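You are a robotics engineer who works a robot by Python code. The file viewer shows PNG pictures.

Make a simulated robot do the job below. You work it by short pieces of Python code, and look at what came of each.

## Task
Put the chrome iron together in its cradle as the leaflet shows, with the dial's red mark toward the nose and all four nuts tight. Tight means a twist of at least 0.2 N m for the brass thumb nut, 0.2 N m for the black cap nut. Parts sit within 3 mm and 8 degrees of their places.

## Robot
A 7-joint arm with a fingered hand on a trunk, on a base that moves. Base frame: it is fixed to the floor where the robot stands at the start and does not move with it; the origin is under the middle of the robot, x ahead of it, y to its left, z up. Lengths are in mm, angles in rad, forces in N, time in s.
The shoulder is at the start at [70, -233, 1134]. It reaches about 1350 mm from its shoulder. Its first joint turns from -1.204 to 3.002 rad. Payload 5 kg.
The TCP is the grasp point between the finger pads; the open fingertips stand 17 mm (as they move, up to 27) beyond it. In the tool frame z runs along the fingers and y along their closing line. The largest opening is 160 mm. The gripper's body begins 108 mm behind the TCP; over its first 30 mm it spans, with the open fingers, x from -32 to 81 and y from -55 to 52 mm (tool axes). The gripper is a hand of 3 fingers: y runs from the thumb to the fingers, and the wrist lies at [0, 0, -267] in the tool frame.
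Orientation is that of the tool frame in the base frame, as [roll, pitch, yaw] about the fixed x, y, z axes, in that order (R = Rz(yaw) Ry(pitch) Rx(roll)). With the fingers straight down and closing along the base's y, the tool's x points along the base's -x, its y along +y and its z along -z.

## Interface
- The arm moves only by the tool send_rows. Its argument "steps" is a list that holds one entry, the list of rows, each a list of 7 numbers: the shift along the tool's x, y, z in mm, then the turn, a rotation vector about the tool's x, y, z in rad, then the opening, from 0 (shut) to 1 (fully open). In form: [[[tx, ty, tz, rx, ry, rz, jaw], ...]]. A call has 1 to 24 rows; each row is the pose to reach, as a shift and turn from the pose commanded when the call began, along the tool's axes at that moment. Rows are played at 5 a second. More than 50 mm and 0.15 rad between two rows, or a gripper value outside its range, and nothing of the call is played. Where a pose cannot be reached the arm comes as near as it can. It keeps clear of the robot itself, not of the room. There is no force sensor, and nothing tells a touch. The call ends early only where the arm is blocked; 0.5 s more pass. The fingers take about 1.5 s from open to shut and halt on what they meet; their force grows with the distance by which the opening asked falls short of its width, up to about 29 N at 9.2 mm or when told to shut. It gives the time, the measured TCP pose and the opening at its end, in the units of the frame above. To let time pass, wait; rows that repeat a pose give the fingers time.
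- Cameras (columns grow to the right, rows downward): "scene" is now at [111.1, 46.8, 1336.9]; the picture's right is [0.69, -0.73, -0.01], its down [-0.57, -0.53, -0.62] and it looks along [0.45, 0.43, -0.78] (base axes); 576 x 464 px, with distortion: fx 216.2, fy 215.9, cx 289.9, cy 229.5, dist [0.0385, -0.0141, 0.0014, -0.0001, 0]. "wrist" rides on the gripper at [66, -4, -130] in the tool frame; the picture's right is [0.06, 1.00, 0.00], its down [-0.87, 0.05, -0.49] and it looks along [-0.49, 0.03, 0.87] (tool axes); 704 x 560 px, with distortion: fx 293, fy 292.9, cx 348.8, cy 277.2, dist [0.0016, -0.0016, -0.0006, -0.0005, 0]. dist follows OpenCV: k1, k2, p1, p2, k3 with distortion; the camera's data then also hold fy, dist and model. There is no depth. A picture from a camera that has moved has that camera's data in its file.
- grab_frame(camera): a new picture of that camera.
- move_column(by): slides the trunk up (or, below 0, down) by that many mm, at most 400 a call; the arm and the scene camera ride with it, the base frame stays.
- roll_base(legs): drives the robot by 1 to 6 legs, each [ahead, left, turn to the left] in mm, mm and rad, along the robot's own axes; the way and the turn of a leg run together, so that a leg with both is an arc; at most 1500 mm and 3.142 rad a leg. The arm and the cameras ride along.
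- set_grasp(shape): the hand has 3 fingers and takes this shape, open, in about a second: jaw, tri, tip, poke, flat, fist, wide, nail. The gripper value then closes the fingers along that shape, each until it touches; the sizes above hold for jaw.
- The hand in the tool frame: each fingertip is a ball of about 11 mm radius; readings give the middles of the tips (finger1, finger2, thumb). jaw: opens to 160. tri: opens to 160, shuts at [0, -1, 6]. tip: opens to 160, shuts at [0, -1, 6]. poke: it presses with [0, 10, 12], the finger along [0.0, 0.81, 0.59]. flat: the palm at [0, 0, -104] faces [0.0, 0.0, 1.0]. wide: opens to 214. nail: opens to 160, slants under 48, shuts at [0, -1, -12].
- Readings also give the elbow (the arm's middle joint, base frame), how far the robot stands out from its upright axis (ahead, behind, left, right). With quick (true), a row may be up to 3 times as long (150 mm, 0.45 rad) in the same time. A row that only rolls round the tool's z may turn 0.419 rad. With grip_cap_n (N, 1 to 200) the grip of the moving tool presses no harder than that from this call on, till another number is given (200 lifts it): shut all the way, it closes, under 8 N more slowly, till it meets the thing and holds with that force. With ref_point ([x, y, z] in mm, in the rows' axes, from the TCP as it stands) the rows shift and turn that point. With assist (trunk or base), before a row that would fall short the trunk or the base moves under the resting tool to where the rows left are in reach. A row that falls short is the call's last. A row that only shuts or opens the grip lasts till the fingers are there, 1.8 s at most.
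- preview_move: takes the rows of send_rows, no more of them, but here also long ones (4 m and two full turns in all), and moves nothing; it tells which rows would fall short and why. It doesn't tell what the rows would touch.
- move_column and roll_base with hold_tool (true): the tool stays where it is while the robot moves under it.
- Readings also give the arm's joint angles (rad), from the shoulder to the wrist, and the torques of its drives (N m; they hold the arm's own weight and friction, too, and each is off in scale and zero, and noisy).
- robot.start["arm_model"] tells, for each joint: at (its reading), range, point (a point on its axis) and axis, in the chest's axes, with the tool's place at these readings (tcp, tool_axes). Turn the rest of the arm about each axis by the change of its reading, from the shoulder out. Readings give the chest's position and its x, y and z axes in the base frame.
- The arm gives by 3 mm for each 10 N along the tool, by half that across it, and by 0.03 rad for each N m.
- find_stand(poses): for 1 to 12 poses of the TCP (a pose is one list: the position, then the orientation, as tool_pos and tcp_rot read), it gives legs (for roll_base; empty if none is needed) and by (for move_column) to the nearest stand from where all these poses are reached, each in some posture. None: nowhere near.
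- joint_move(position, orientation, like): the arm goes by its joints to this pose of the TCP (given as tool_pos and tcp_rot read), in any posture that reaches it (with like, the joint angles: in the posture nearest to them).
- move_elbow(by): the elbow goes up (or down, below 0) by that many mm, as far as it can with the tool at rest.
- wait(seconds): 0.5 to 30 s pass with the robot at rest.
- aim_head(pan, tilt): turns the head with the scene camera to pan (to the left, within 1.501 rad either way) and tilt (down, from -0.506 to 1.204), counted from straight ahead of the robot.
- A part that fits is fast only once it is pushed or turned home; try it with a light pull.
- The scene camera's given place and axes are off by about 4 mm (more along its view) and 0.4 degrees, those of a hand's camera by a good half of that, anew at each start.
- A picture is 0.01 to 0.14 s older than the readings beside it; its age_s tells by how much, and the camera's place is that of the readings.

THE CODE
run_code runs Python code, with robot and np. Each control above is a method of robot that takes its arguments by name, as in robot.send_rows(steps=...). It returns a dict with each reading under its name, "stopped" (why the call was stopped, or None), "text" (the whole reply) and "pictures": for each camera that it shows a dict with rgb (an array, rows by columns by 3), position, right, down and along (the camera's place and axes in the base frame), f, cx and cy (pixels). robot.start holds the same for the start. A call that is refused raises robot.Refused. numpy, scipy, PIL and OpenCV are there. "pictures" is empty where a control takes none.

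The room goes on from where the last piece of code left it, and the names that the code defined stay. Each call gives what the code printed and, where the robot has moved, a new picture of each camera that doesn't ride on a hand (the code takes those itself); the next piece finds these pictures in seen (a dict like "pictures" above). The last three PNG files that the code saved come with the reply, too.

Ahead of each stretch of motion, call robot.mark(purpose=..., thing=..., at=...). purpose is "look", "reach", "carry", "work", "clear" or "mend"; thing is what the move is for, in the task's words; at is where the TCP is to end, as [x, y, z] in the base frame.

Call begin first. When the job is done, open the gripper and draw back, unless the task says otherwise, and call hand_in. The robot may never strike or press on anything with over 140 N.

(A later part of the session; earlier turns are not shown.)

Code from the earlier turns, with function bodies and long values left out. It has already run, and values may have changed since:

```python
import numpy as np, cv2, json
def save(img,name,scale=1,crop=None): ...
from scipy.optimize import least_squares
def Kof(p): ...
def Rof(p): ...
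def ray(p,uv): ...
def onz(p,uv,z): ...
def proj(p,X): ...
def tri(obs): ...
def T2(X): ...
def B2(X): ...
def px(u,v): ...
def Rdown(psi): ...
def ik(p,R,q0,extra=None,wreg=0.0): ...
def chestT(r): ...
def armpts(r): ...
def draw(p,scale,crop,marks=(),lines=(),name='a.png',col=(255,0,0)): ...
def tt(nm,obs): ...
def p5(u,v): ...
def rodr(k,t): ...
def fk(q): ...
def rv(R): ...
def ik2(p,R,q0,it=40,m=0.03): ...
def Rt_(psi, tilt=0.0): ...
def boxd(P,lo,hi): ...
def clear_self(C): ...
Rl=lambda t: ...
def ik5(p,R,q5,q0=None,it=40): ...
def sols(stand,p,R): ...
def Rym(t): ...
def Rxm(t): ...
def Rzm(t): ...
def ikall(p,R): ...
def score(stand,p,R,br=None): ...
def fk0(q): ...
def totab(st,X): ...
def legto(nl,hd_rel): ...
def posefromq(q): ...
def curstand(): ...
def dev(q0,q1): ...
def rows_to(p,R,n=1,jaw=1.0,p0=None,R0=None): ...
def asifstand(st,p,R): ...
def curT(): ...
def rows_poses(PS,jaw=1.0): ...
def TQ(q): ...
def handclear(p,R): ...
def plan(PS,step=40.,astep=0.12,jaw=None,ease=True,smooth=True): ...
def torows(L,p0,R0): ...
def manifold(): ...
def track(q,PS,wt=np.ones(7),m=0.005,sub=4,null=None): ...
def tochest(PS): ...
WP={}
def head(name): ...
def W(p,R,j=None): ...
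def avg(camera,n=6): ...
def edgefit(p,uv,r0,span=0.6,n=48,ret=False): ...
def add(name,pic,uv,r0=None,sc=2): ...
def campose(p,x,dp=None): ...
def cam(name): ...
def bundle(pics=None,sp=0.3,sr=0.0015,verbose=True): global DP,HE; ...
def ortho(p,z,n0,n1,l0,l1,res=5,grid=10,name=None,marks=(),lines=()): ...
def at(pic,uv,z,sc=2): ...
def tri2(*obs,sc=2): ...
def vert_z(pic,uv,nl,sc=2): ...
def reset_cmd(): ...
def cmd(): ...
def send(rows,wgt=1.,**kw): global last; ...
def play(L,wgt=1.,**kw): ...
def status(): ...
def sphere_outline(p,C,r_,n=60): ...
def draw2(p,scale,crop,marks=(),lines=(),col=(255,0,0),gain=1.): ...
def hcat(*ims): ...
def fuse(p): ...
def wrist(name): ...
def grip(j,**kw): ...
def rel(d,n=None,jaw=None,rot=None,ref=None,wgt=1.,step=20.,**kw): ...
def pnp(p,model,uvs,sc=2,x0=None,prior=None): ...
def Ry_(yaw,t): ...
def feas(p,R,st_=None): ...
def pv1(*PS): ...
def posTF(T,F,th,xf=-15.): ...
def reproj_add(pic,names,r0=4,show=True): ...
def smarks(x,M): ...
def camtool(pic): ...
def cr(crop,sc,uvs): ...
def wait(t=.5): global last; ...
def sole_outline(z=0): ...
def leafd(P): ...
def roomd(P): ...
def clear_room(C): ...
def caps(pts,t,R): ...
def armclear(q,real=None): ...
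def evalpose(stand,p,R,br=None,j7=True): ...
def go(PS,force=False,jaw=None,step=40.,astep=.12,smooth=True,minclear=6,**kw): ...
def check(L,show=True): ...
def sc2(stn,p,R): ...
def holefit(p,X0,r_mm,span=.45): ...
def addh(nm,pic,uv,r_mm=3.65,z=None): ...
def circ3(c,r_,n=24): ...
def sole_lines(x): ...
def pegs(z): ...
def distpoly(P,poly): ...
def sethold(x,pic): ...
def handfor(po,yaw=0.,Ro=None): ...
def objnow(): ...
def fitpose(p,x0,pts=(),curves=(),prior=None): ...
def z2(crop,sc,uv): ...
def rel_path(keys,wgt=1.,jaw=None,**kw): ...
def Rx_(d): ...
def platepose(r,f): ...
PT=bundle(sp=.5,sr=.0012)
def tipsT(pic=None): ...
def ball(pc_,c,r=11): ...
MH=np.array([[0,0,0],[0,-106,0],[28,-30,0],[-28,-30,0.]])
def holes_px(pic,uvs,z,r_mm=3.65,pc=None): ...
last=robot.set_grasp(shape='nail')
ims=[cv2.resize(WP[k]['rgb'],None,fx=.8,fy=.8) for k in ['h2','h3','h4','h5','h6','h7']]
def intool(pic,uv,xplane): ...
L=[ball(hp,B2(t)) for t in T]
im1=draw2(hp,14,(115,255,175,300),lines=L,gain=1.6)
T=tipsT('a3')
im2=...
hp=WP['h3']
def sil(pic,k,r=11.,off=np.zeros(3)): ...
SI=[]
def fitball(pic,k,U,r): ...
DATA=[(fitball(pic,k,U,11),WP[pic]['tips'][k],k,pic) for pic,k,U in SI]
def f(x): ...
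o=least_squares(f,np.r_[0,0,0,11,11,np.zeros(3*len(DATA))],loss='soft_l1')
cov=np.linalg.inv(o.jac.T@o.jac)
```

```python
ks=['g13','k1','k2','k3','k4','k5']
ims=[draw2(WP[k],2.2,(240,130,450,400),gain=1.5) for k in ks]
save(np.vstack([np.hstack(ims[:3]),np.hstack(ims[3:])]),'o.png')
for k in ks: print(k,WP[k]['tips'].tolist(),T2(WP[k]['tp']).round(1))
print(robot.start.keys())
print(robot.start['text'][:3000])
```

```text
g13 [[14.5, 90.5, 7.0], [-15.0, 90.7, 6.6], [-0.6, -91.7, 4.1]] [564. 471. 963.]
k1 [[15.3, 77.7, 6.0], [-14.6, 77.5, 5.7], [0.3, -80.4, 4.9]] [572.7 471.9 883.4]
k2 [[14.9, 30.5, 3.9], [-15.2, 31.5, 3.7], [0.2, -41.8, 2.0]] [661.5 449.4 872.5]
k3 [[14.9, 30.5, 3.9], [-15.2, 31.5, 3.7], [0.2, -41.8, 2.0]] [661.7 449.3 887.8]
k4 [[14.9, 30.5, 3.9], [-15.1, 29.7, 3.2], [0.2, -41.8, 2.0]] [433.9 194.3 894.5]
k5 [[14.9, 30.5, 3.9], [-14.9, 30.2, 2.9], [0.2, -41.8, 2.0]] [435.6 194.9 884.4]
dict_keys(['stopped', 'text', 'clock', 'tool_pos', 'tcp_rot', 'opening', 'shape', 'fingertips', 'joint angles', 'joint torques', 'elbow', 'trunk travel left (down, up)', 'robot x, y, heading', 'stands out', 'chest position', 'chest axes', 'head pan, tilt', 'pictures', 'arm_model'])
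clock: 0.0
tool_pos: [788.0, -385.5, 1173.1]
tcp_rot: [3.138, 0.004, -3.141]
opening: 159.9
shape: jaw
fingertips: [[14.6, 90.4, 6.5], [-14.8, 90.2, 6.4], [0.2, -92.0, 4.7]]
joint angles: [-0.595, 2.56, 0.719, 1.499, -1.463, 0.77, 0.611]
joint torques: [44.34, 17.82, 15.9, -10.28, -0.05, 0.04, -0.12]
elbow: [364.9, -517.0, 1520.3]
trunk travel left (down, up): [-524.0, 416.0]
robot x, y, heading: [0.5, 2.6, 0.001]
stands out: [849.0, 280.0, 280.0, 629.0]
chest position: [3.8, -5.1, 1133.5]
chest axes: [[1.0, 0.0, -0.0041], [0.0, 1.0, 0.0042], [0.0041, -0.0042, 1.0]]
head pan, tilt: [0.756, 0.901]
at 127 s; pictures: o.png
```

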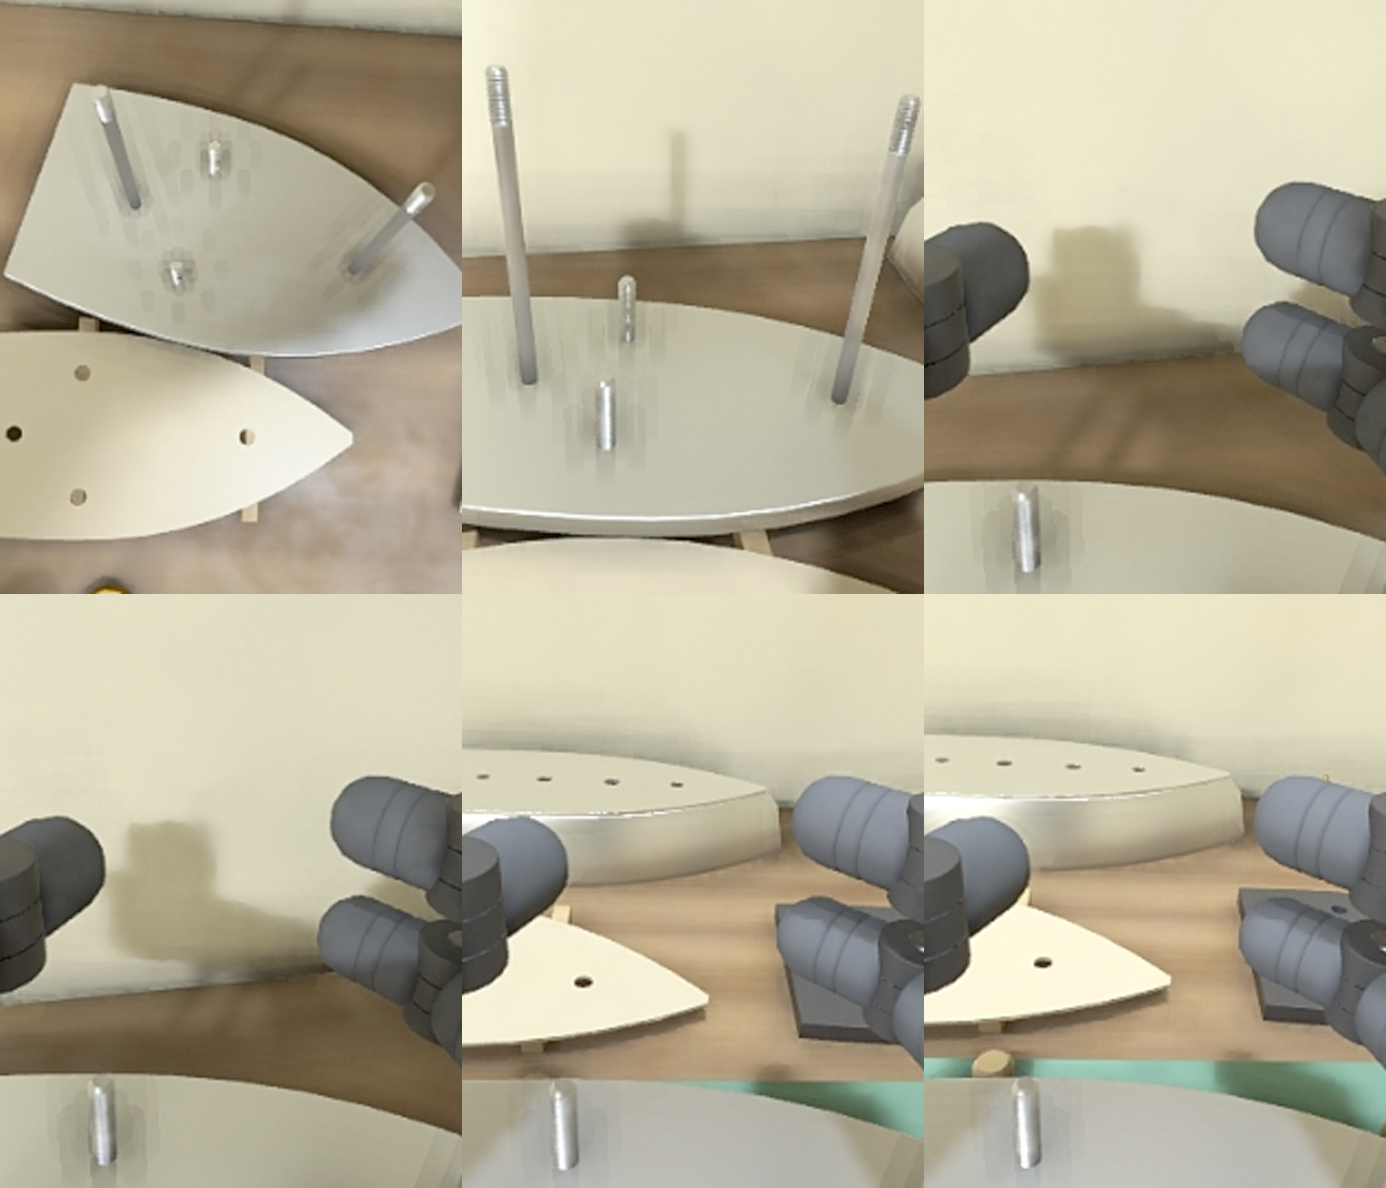

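```python
U=holes_px('a6',[(689,588),(716,243),(610,506),(779,517)],809.2) if False else None
save(WP['a5b']['rgb'],'w.png',2)
ortho('a5b',809.2,400,600,400,600,res=5,name='o2.png',marks=[list(t[:2])+[r_] for t,r_ in zip(tipsT('a6'),(10.3,10.3,11.6))]+[list(PT['nut1'][:2])+[13]]);
```

```text
at 127 s; pictures: w.png, o2.png
```

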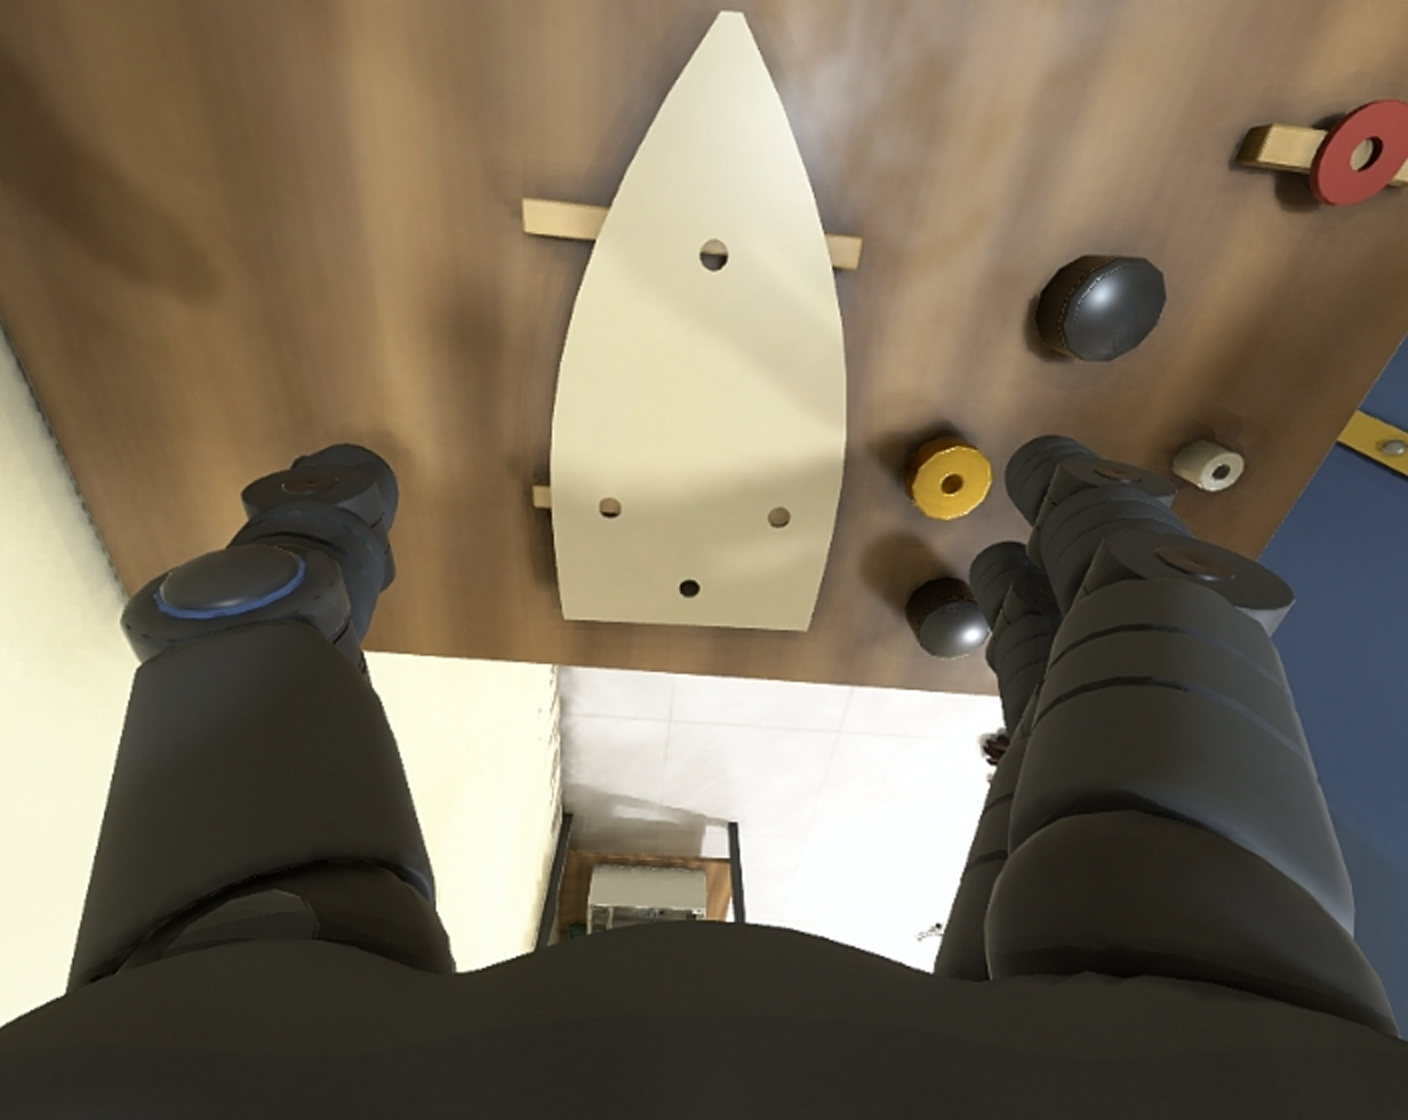

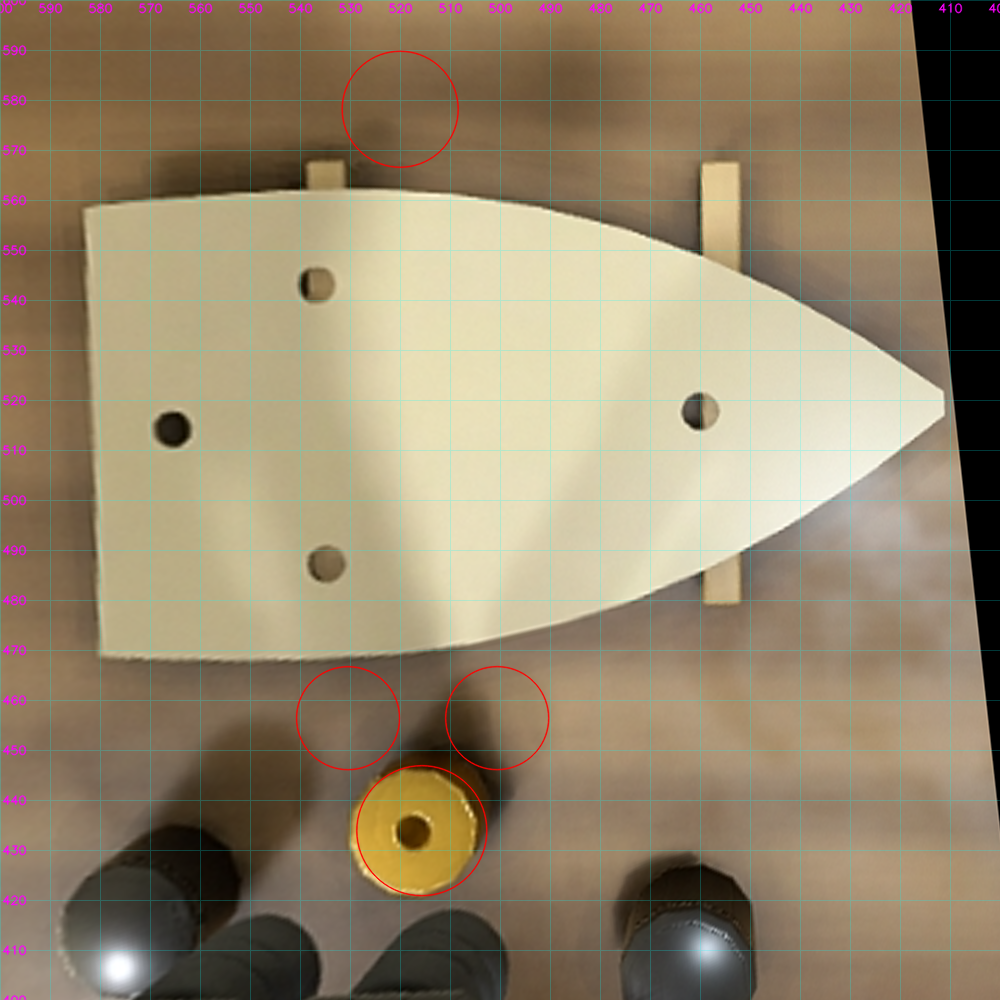

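```python
robot.mark(purpose='mend',thing='first mica sheet',at=B2([516.3,517,815]).tolist())
dz=815.0-T2(cmd()[0])[2];print(T2(cmd()[0]),dz)
rt=[0,-.007,0]
rel_path([([-.3,0,-14],[0,-.003,0]),([-.3,0,-27],rt),([-.3,0,dz+3],rt),([-.3,0,dz],rt)])
print(last['fingertips'],tipsT().round(1));wait(.5);print(tipsT().round(1))
p=wrist('a7');h=head('h10')
save(draw2(p,4,(180,170,520,350),gain=1.4),'w.png');save(draw2(h,14,(120,270,180,315),gain=1.8),'h.png')
```

```text
[516.721 516.859 851.944] -36.94372039616155
t 128.2 tcp [516.6 517.7 817.6] z [-0.013  0.001 -1.   ] y [-0.999 -0.037  0.013] meas-cmd [0.2 0.7 2.4] [-0.6  5.1 -1.8] open 98.5 
   q [2.608, -0.173, -1.58, 1.672, -1.141, 0.986, -0.454] tq [24.89, 23.55, 9.52, -10.37, -0.2, 0.06, -0.1] clear 36 
[[14.9, 60.7, 6.2], [-15.2, 60.1, 5.5], [0.0, -61.7, 4.6]] [[456.4 500.6 812.1]
 [455.9 530.7 812.9]
 [578.2 520.  812.2]]
128.7 opening 98.9 tips [[14.9, 60.7, 6.2], [-15.2, 60.1, 5.5], [0.0, -61.7, 4.6]] tq [26.15, 23.89, 10.18, -10.68, -0.12, 0.0, -0.14] [516.8 517.8 817.6]
[[456.6 500.6 812.1]
 [456.1 530.7 812.9]
 [578.3 520.  812.2]]
at 129 s; pictures: scene, w.png, h.png
```

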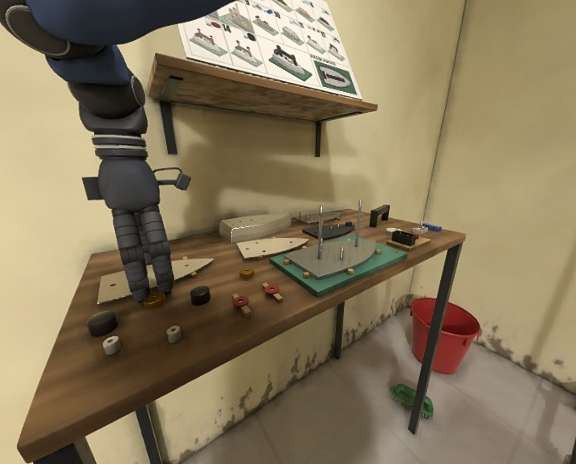

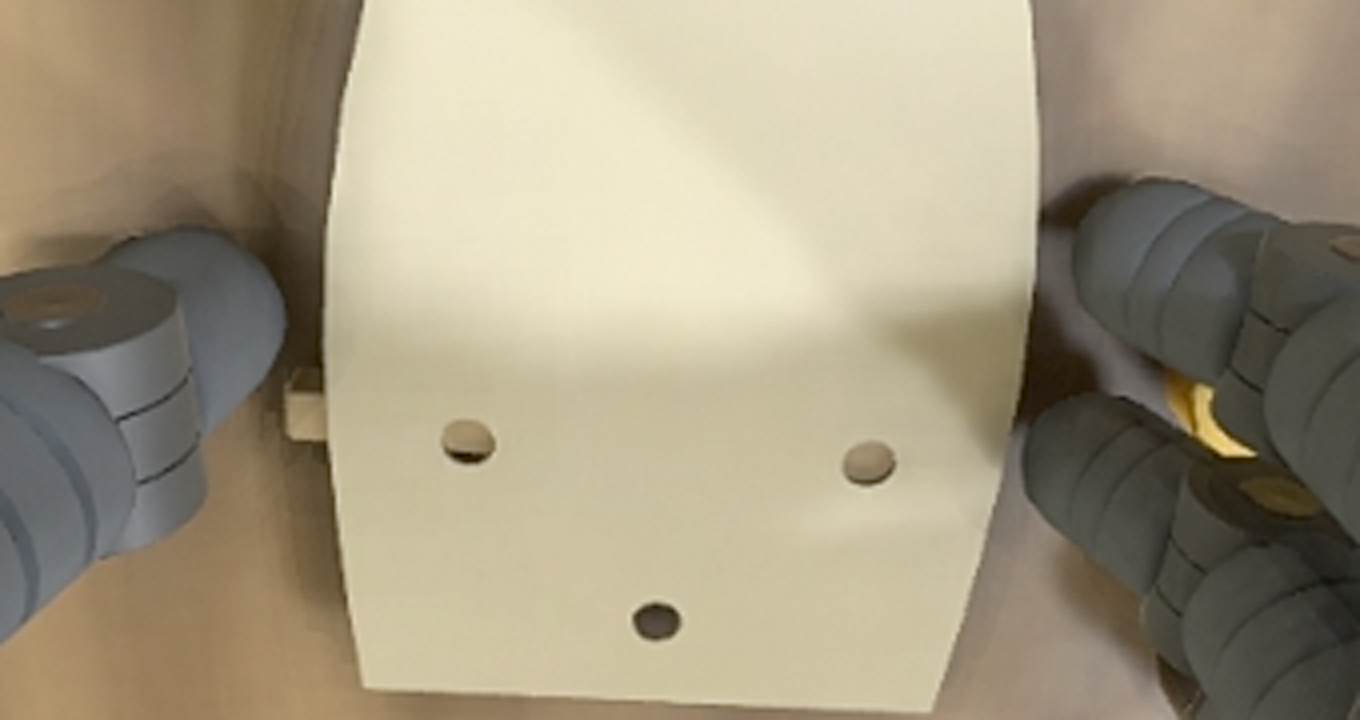

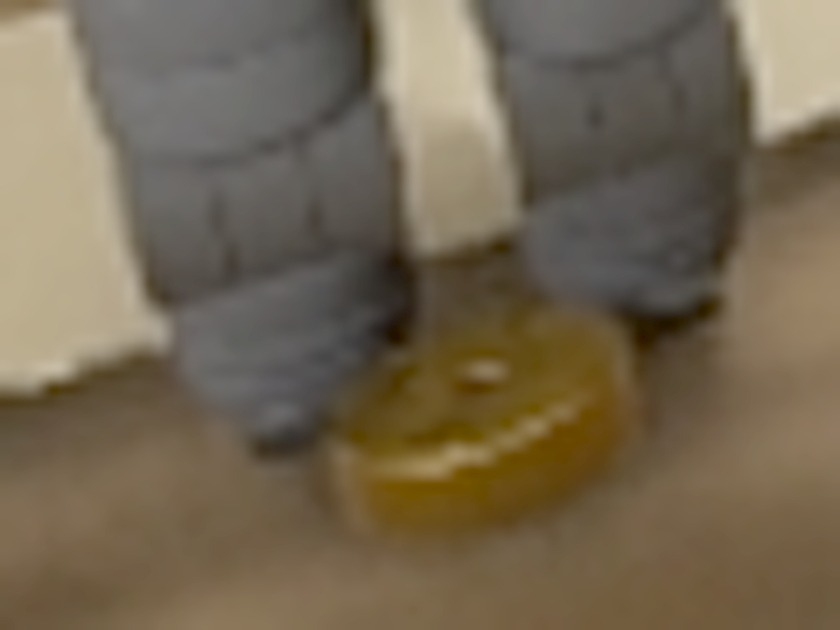

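```python
def inhand(pic,uvs,z,M=MH,x0=None):
    pc=camtool(pic);U=holes_px(pic,uvs,z,pc=pc);x,e=pnp(pc,M,U,x0=x0 if x0 is not None else np.r_[T2(onz(pc,np.array(uvs[0])/2,z)),0,0,0]);sethold(x,pic);print(x.round(3),'err',round(e,2),U.round(0).tolist());return x,U
x,U=inhand('a7',[(688,651),(716,262),(594,560),(794,571)],809.2)
grip(0,grip_cap_n=4);wait(1.)
p=wrist('a8');save(draw2(p,4,(180,170,520,350),gain=1.4),'w.png');print(tipsT().round(1))
x,U=inhand('a8',U,809.2)
```

```text
in hand [-48.4   1.1   8.3] [-2.221  2.212  0.017]
[513.74  566.055 809.49    0.001  -0.      0.033] err 0.03 [[688.0, 651.0], [718.0, 262.0], [594.0, 561.0], [794.0, 571.0]]
opening 90.8 tips [[14.8, 55.2, 6.3], [-15.1, 54.8, 6.1], [0.1, -58.2, 5.5]]
130.4 opening 86.6 tips [[14.7, 52.0, 6.0], [-15.0, 54.1, 5.6], [-0.3, -57.8, 4.3]] tq [25.03, 24.97, 10.47, -11.68, -0.02, -0.02, -0.18] [516.6 517.5 817.6]
[[465.1 500.9 812.2]
 [461.9 530.5 812.7]
 [574.2 519.9 812.6]]
in hand [-48.5  -1.3   8.2] [-2.233  2.201  0.015]
[515.959 566.06  809.434  -0.001   0.001   0.022] err 0.03 [[680.0, 651.0], [712.0, 263.0], [586.0, 560.0], [786.0, 573.0]]
at 130 s; pictures: scene, w.png
```

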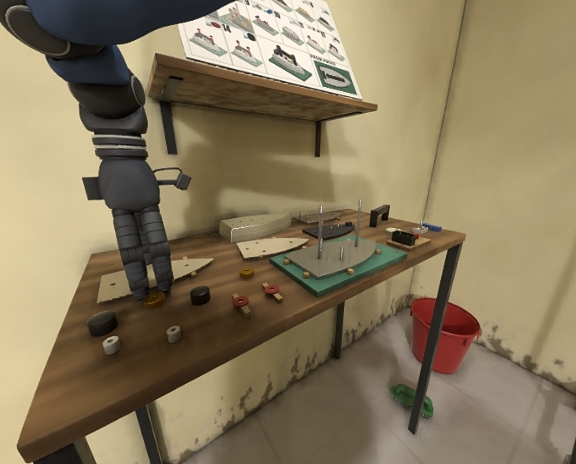

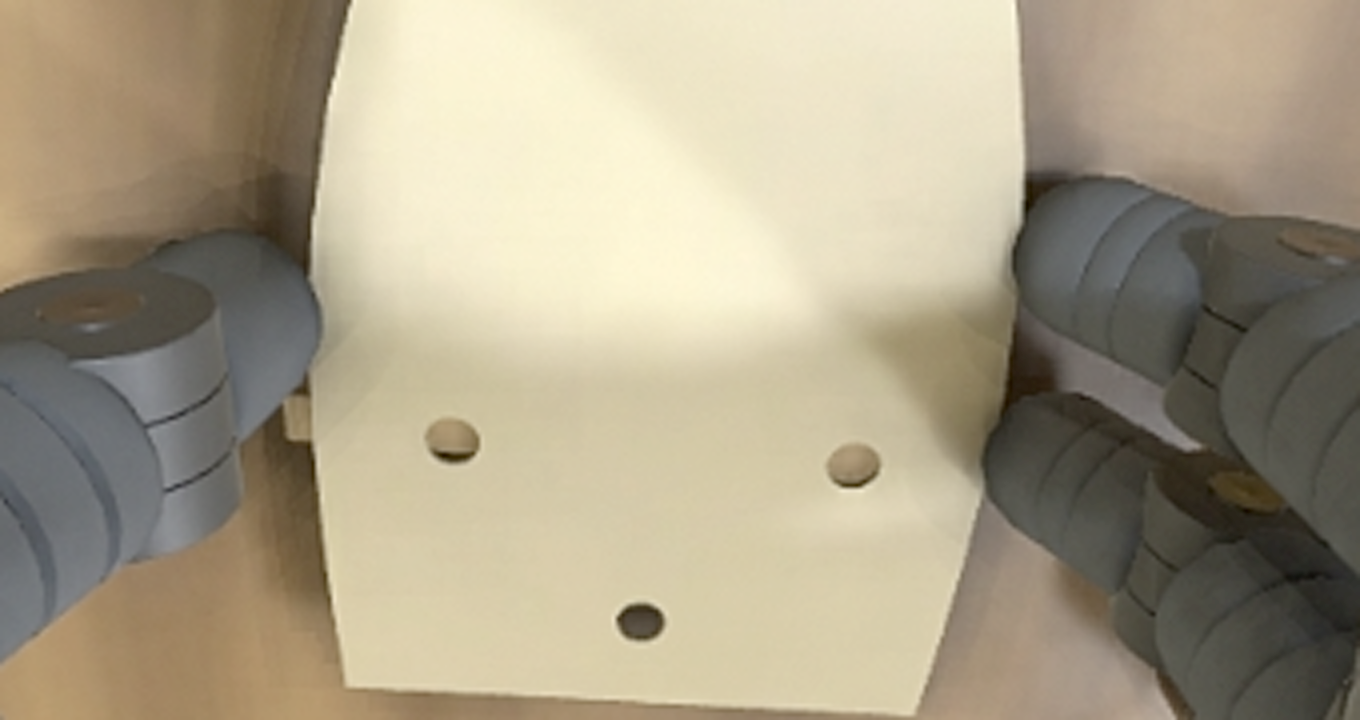

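```python
robot.mark(purpose='carry',thing='first mica sheet',at=B2([382.3,205,940]).tolist())
rel_path([([0,0,2],),([0,0,4.5],),([0,0,8],)])
print(last['fingertips'])
p=wrist('a9');save(draw2(p,4,(180,100,520,350),gain=1.4),'w.png');print(tipsT().round(1))
x,U=inhand('a9',U,813)
```

```text
t 131.5 tcp [516.7 517.  823. ] z [-0.013  0.001 -1.   ] y [-0.999 -0.037  0.013] meas-cmd [ 0.2 -0.  -0.3] [-0.8  4.2 -1.4] open 79.3 
   q [2.616, -0.173, -1.581, 1.663, -1.147, 0.997, -0.463] tq [27.98, 25.25, 10.49, -12.21, -0.13, 0.0, -0.05] clear 33 
[[15.2, 49.3, 5.4], [-14.9, 49.9, 6.2], [0.0, -53.3, 5.3]]
[[467.9 500.  818.2]
 [466.2 530.1 817.4]
 [569.9 519.  817. ]]
in hand [-49.7  -0.9  14. ] [-2.236  2.199  0.008]
[515.59  566.743 809.029   0.001   0.005   0.02 ] err 0.07 [[682.0, 642.0], [714.0, 267.0], [591.0, 553.0], [785.0, 566.0]]
at 131 s; pictures: scene, w.png
```

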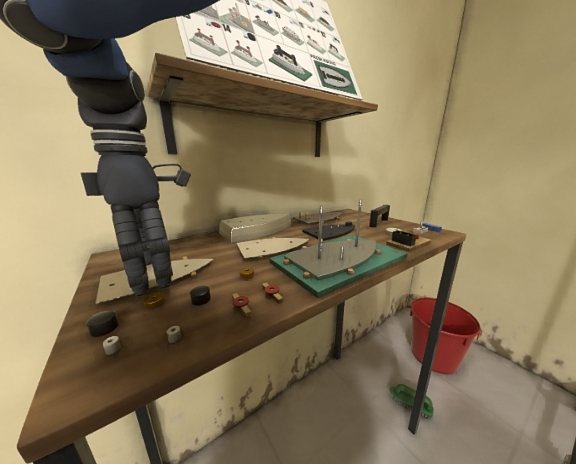

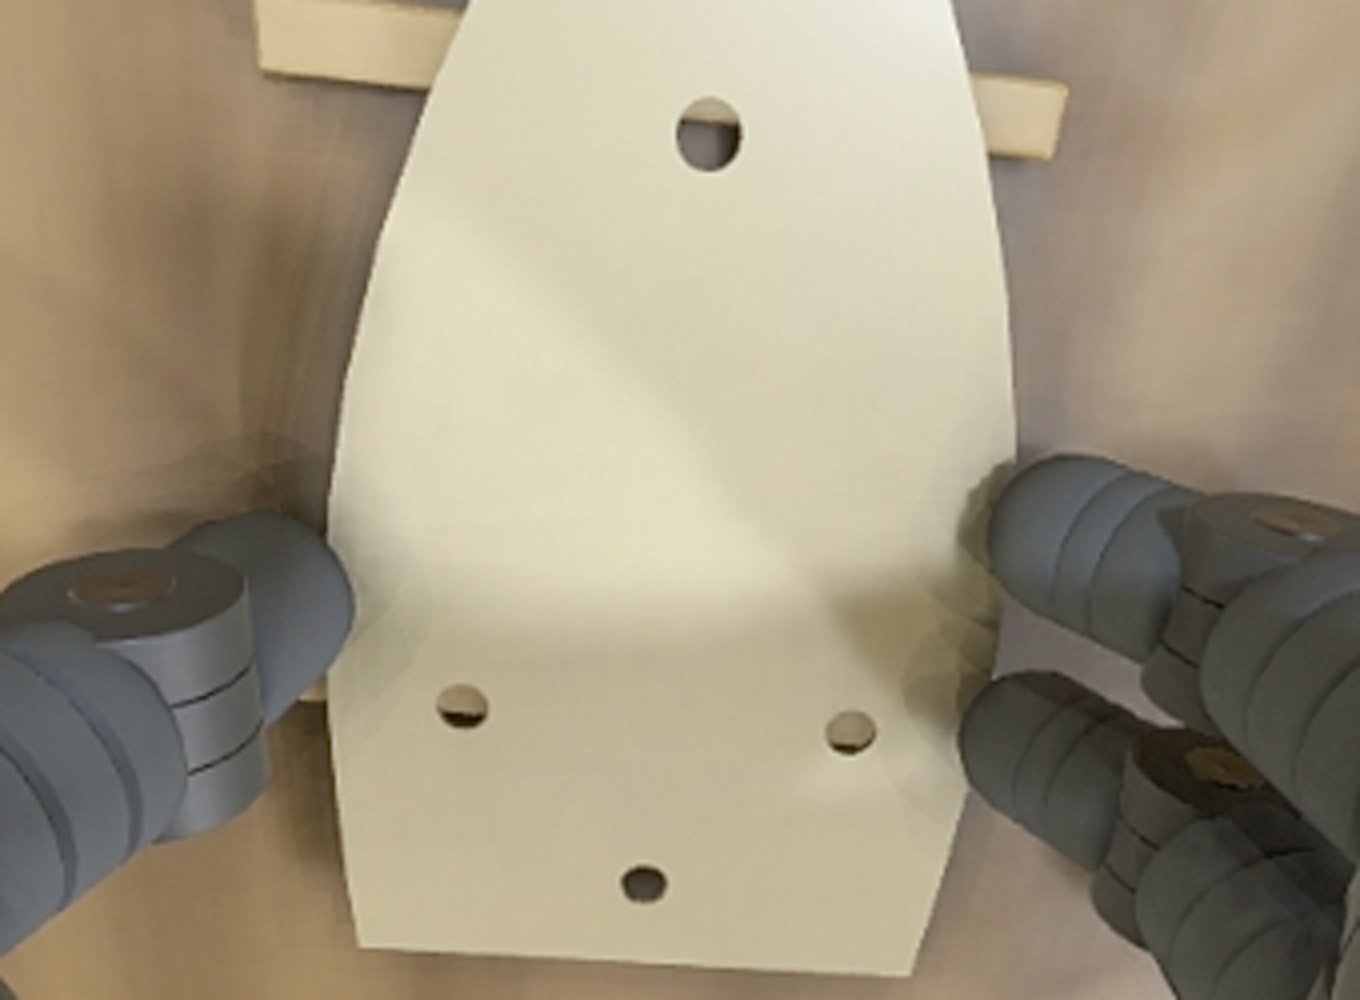

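```python
wait(.5);print(tipsT().round(1))
p=wrist('a10');h=head('h11');save(draw2(p,4,(180,100,520,350),gain=1.4),'w.png');save(draw2(h,14,(115,262,185,312),gain=1.8),'h.png')
x,U=inhand('a10',U,809.3)
```

```text
132.0 opening 73.6 tips [[15.2, 45.5, 6.3], [-15.0, 47.7, 6.1], [0.2, -48.8, 5.2]] tq [25.82, 23.35, 10.54, -11.17, -0.08, -0.25, -0.09] [516.4 516.9 824.8]
[[471.5 500.  819.1]
 [468.1 530.1 819.4]
 [565.1 518.6 818.9]]
in hand [-50.1  -0.5  15.3] [-2.234  2.197  0.016]
[514.786 566.993 809.517  -0.      0.001   0.022] err 0.11 [[683.0, 640.0], [715.0, 269.0], [593.0, 552.0], [785.0, 565.0]]
at 132 s; pictures: scene, w.png, h.png
```

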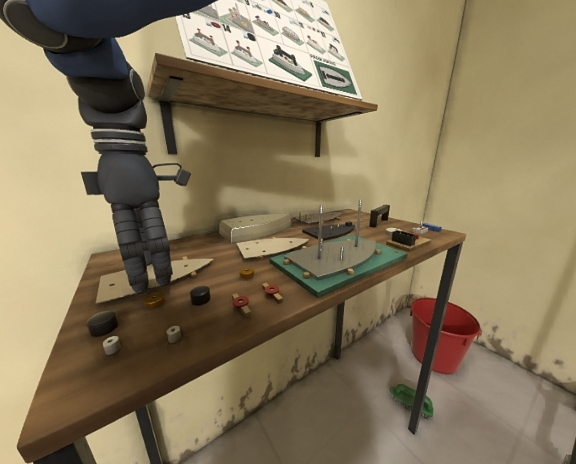

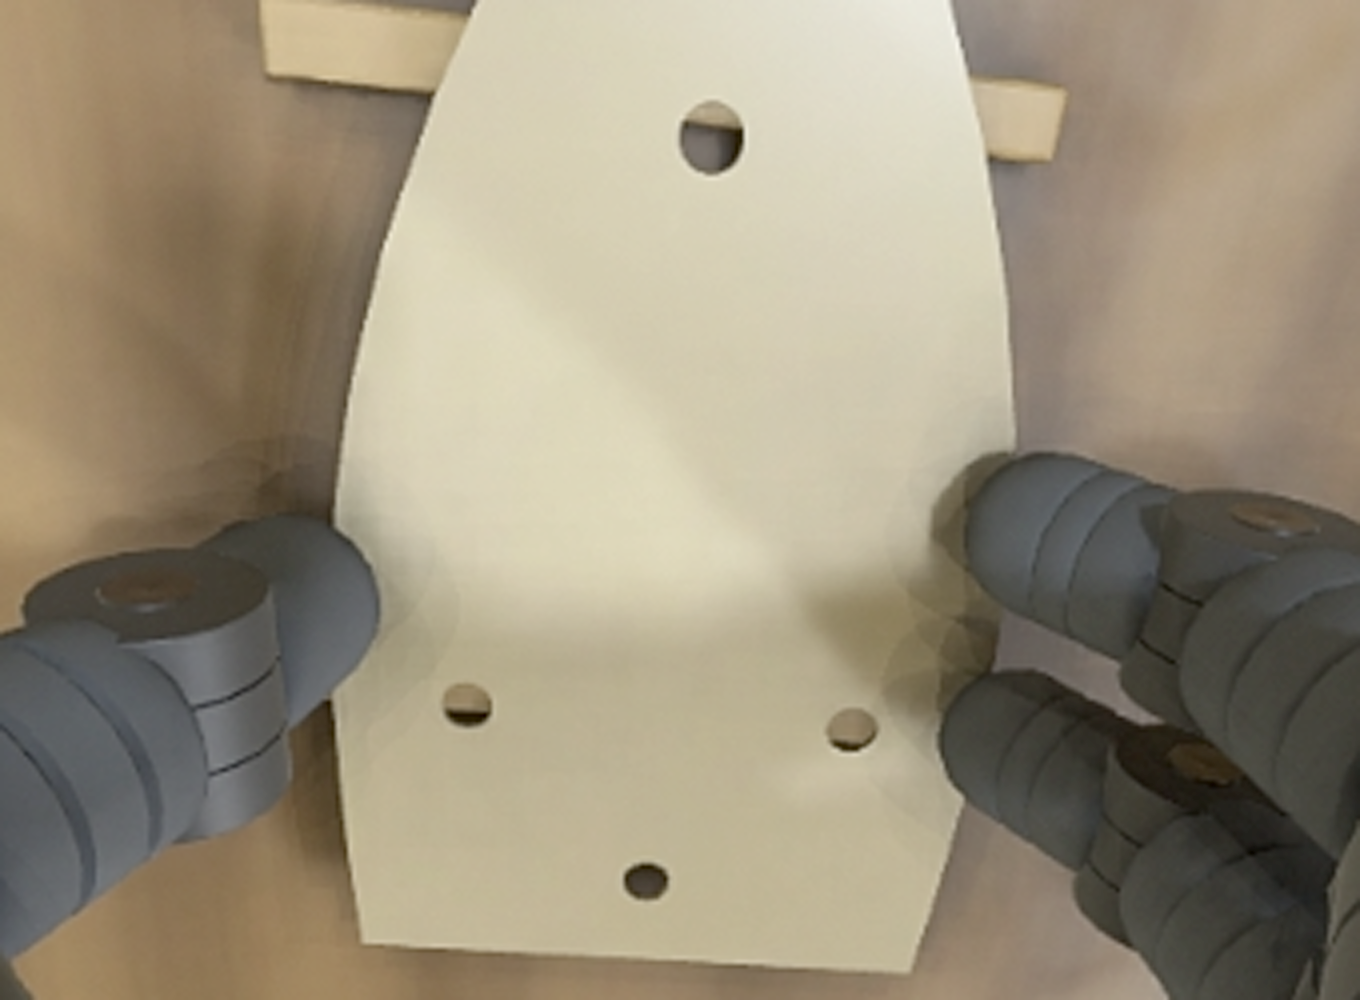

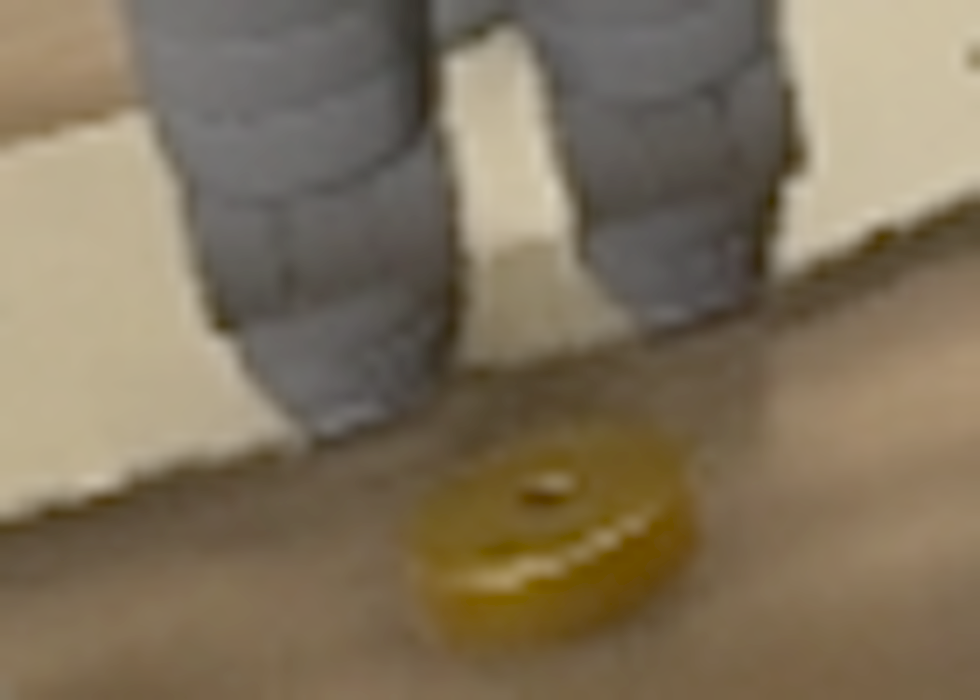

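```python
robot.mark(purpose='mend',thing='first mica sheet',at=B2([516.4,517,825]).tolist())
rel_path([([0,0,1.3],[0,-.008,0])]*2)
print(last['fingertips']);wait(1.);print(tipsT().round(1))
p=wrist('a11');h=head('h11');save(draw2(p,4,(180,100,520,350),gain=1.4),'w.png');save(draw2(h,14,(115,262,185,312),gain=1.8),'h.png')
x,U=inhand('a11',U,809.3)
```

```text
t 132.9 tcp [516.3 517.4 825.3] z [-0.002 -0.003 -1.   ] y [-0.999 -0.039  0.003] meas-cmd [-0.1  0.3  0.6] [-4.2  1.9  0.5] open 70.2 
   q [2.618, -0.169, -1.578, 1.667, -1.147, 0.988, -0.459] tq [26.88, 24.89, 11.4, -12.47, 0.07, -0.08, -0.01] clear 33 
[[14.4, 40.2, 1.9], [-14.4, 43.7, 4.9], [0.1, -44.9, 5.1]]
133.9 opening 69.8 tips [[14.5, 41.2, 1.8], [-14.4, 43.7, 4.9], [0.1, -44.9, 5.1]] tq [26.96, 24.95, 10.96, -12.5, -0.08, 0.03, -0.17] [516.3 517.4 825.3]
[[475.7 501.3 823.7]
 [472.1 530.1 820.5]
 [561.2 519.  820.1]]
in hand [-48.1  -2.3  14.1] [ 2.166 -2.145 -0.071]
[516.714 565.513 811.034  -0.103   0.033   0.029] err 3.71 [[672.0, 640.0], [703.0, 266.0], [582.0, 549.0], [789.0, 565.0]]
at 134 s; pictures: scene, w.png, h.png
```

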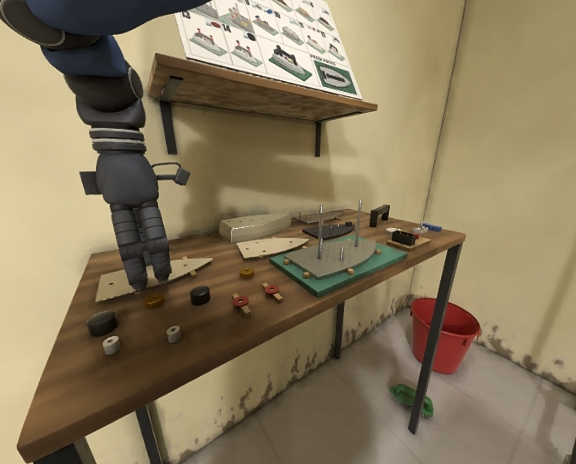

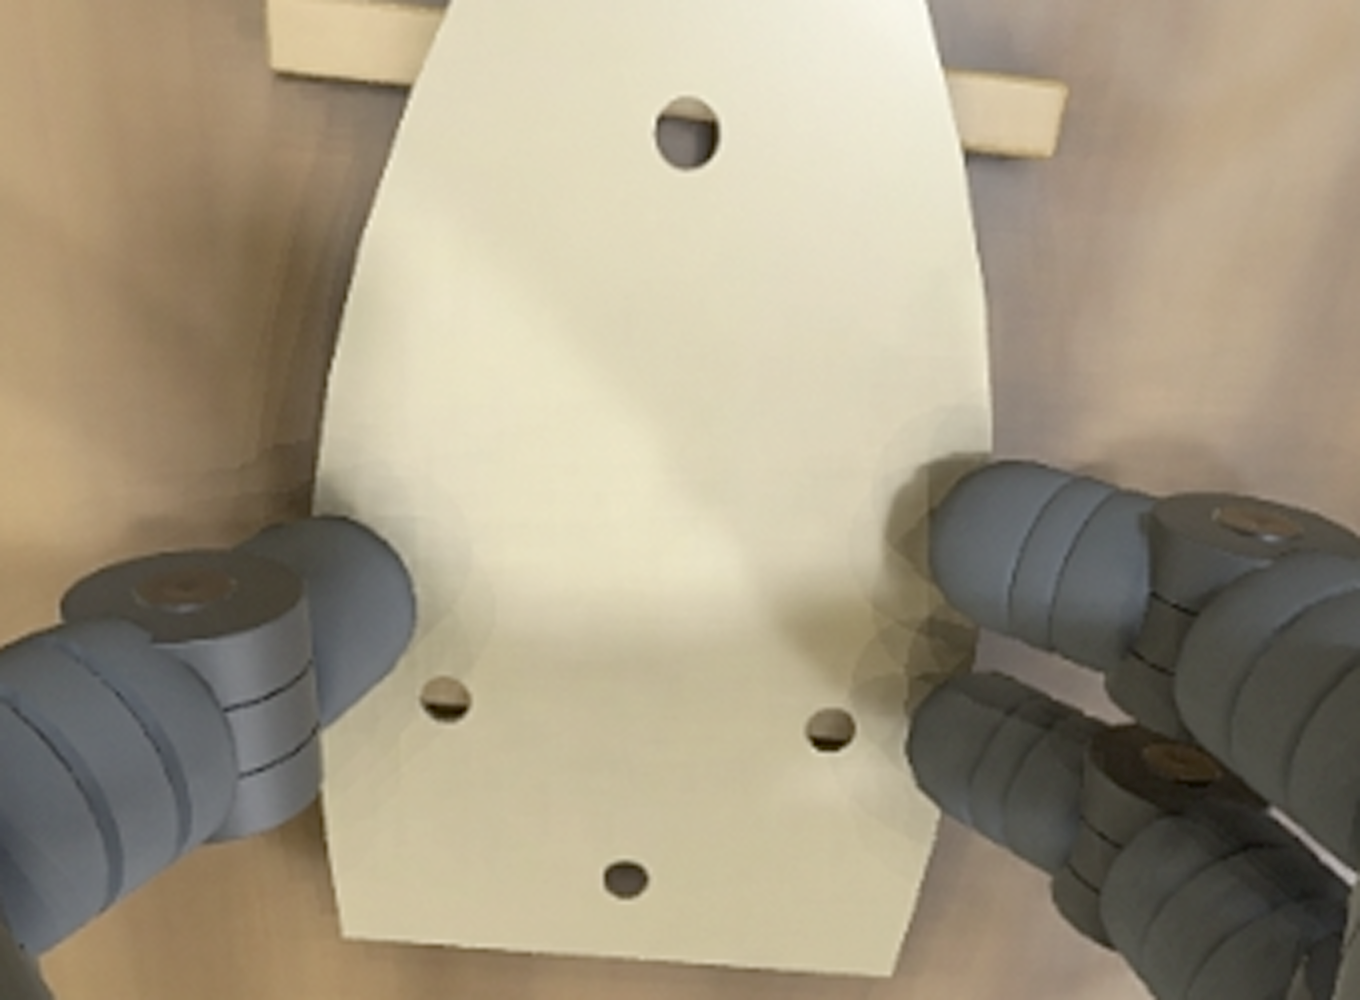

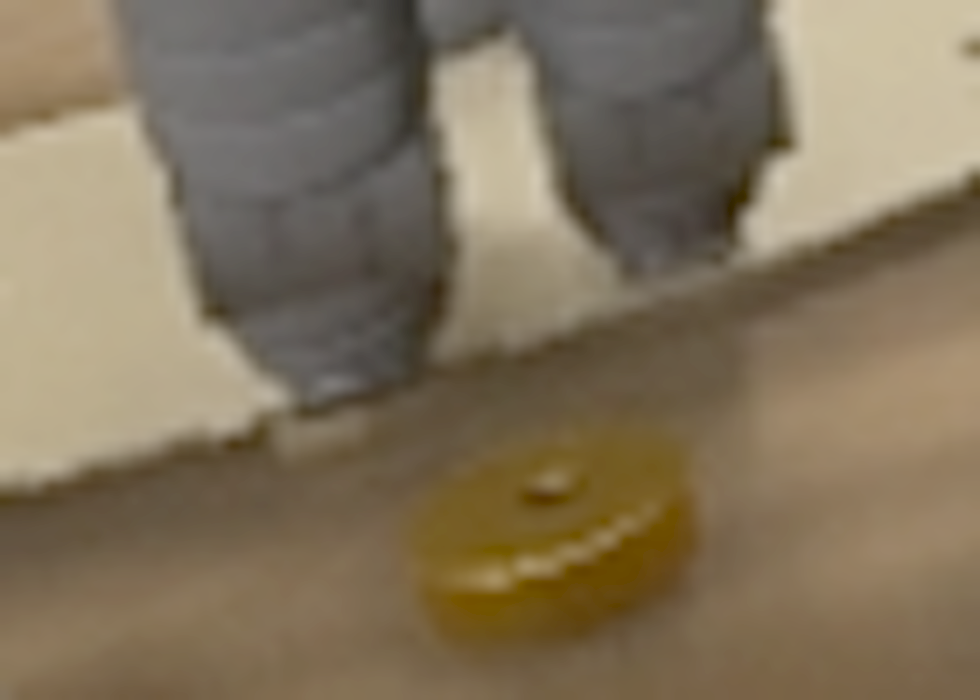

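```python
def uvc(crop,sc,pts): return [tuple(2*(np.array(p_)/sc+crop[:2])) for p_ in pts]
x,U=inhand('a11',uvc(np.array([180,100]),4,[(626,879),(687,132),(446,698),(830,729)]),809.3)
print(intool('a11',uvc(np.array([180,100]),4,[(1258,521)])[0],26),intool('a11',uvc(np.array([180,100]),4,[(187,589)])[0],11),intool('a11',uvc(np.array([180,100]),4,[(1180,762)])[0],-4))
pc=camtool('a11')
for k,r_ in enumerate((10.3,10.3,11.8)):
    Us=sil('a11',k)
    if len(Us)>5:
        o_,d_=fitball('a11',k,Us,r_);t=WP['a11']['tips'][k]
        print(k,least_squares(lambda c:np.r_[np.linalg.norm(np.cross(d_,c+[-.43,.32,0]-o_),axis=1)-r_,(c[0]-[15,-15,0][k])*3,(c[2]-t[2])*.3],t).x.round(1))
ortho('a11',809.3,440,600,440,600,res=6,name='o2.png');
```

```text
in hand [-49.9  -3.8  15.1] [-2.245  2.197 -0.018]
[518.136 567.3   809.975   0.004   0.01    0.017] err 0.04 [[672.0, 640.0], [703.0, 267.0], [582.0, 549.0], [775.0, 565.0]]
[ 26.    59.74 -16.87] [ 11.    -51.979 -17.042] [ -4.     60.307 -16.134]
0 [15.1 39.1  3.2]
1 [-15.   43.6   4.6]
2 [ -0.  -44.7   4.6]
at 134 s; pictures: o2.png
```

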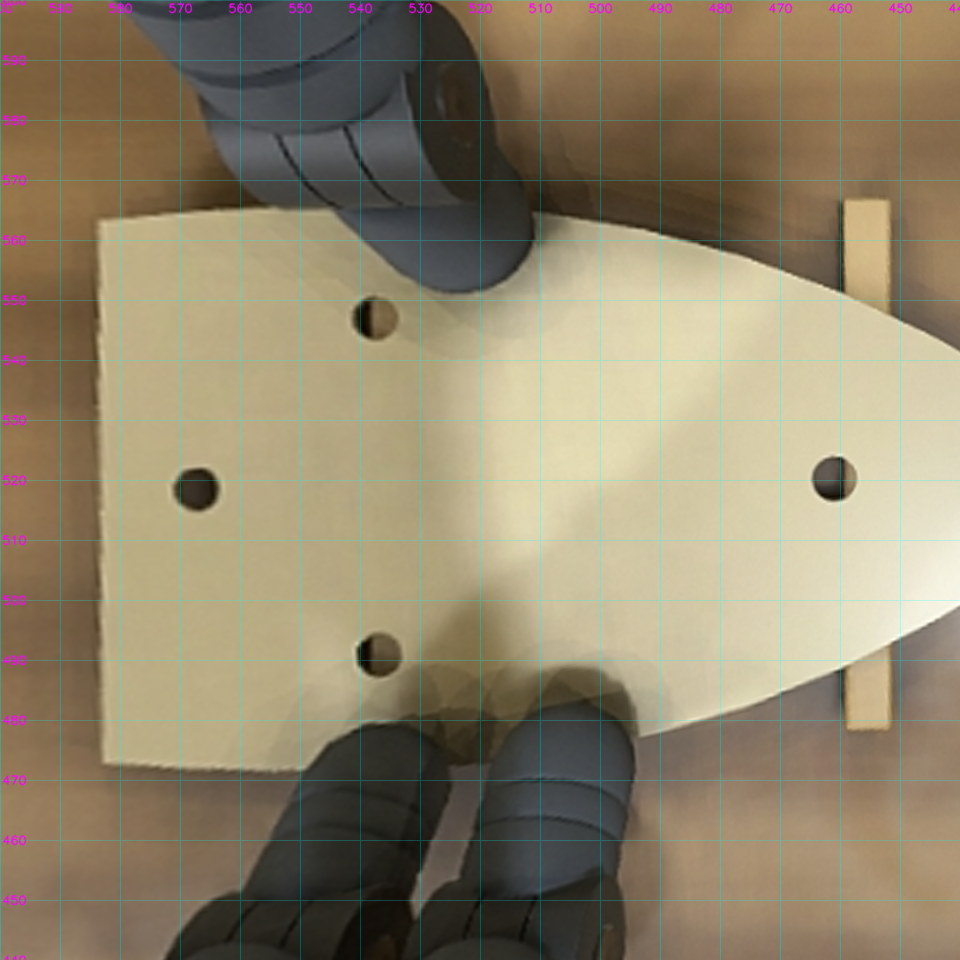

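```python
rel_path([([0,0,2.5],),([0,0,6],)])
print(last['fingertips']);wait(.5);print(tipsT().round(1))
p=wrist('a12');h=head('h12');save(draw2(p,4,(180,100,520,350),gain=1.4),'w.png');save(draw2(h,14,(115,262,185,312),gain=1.8),'h.png')
x,U=inhand('a12',U,815)
```

```text
t 134.7 tcp [516.4 516.5 831.2] z [-0.004 -0.004 -1.   ] y [-0.999 -0.039  0.005] meas-cmd [-0.  -0.5  0.4] [-5.   3.5  0.5] open 69.8 
   q [2.627, -0.169, -1.58, 1.656, -1.152, 1.0, -0.469] tq [26.94, 26.93, 11.22, -13.92, -0.12, -0.09, -0.05] clear 30 
[[14.5, 41.2, 1.8], [-14.4, 43.7, 4.9], [0.1, -44.9, 5.1]]
135.2 opening 69.8 tips [[14.5, 41.2, 1.8], [-14.4, 43.7, 4.9], [0.1, -44.9, 5.1]] tq [27.51, 25.35, 11.22, -13.9, -0.17, -0.08, -0.04] [516.4 516.6 831.4]
[[475.8 500.5 829.8]
 [472.2 529.3 826.7]
 [561.3 518.2 826.1]]
in hand [-49.9  -3.7  14.8] [-2.238  2.194 -0.039]
[518.109 566.533 816.476   0.019   0.017   0.019] err 0.07 [[673.0, 640.0], [703.0, 266.0], [583.0, 549.0], [775.0, 565.0]]
at 135 s; pictures: scene, w.png, h.png
```

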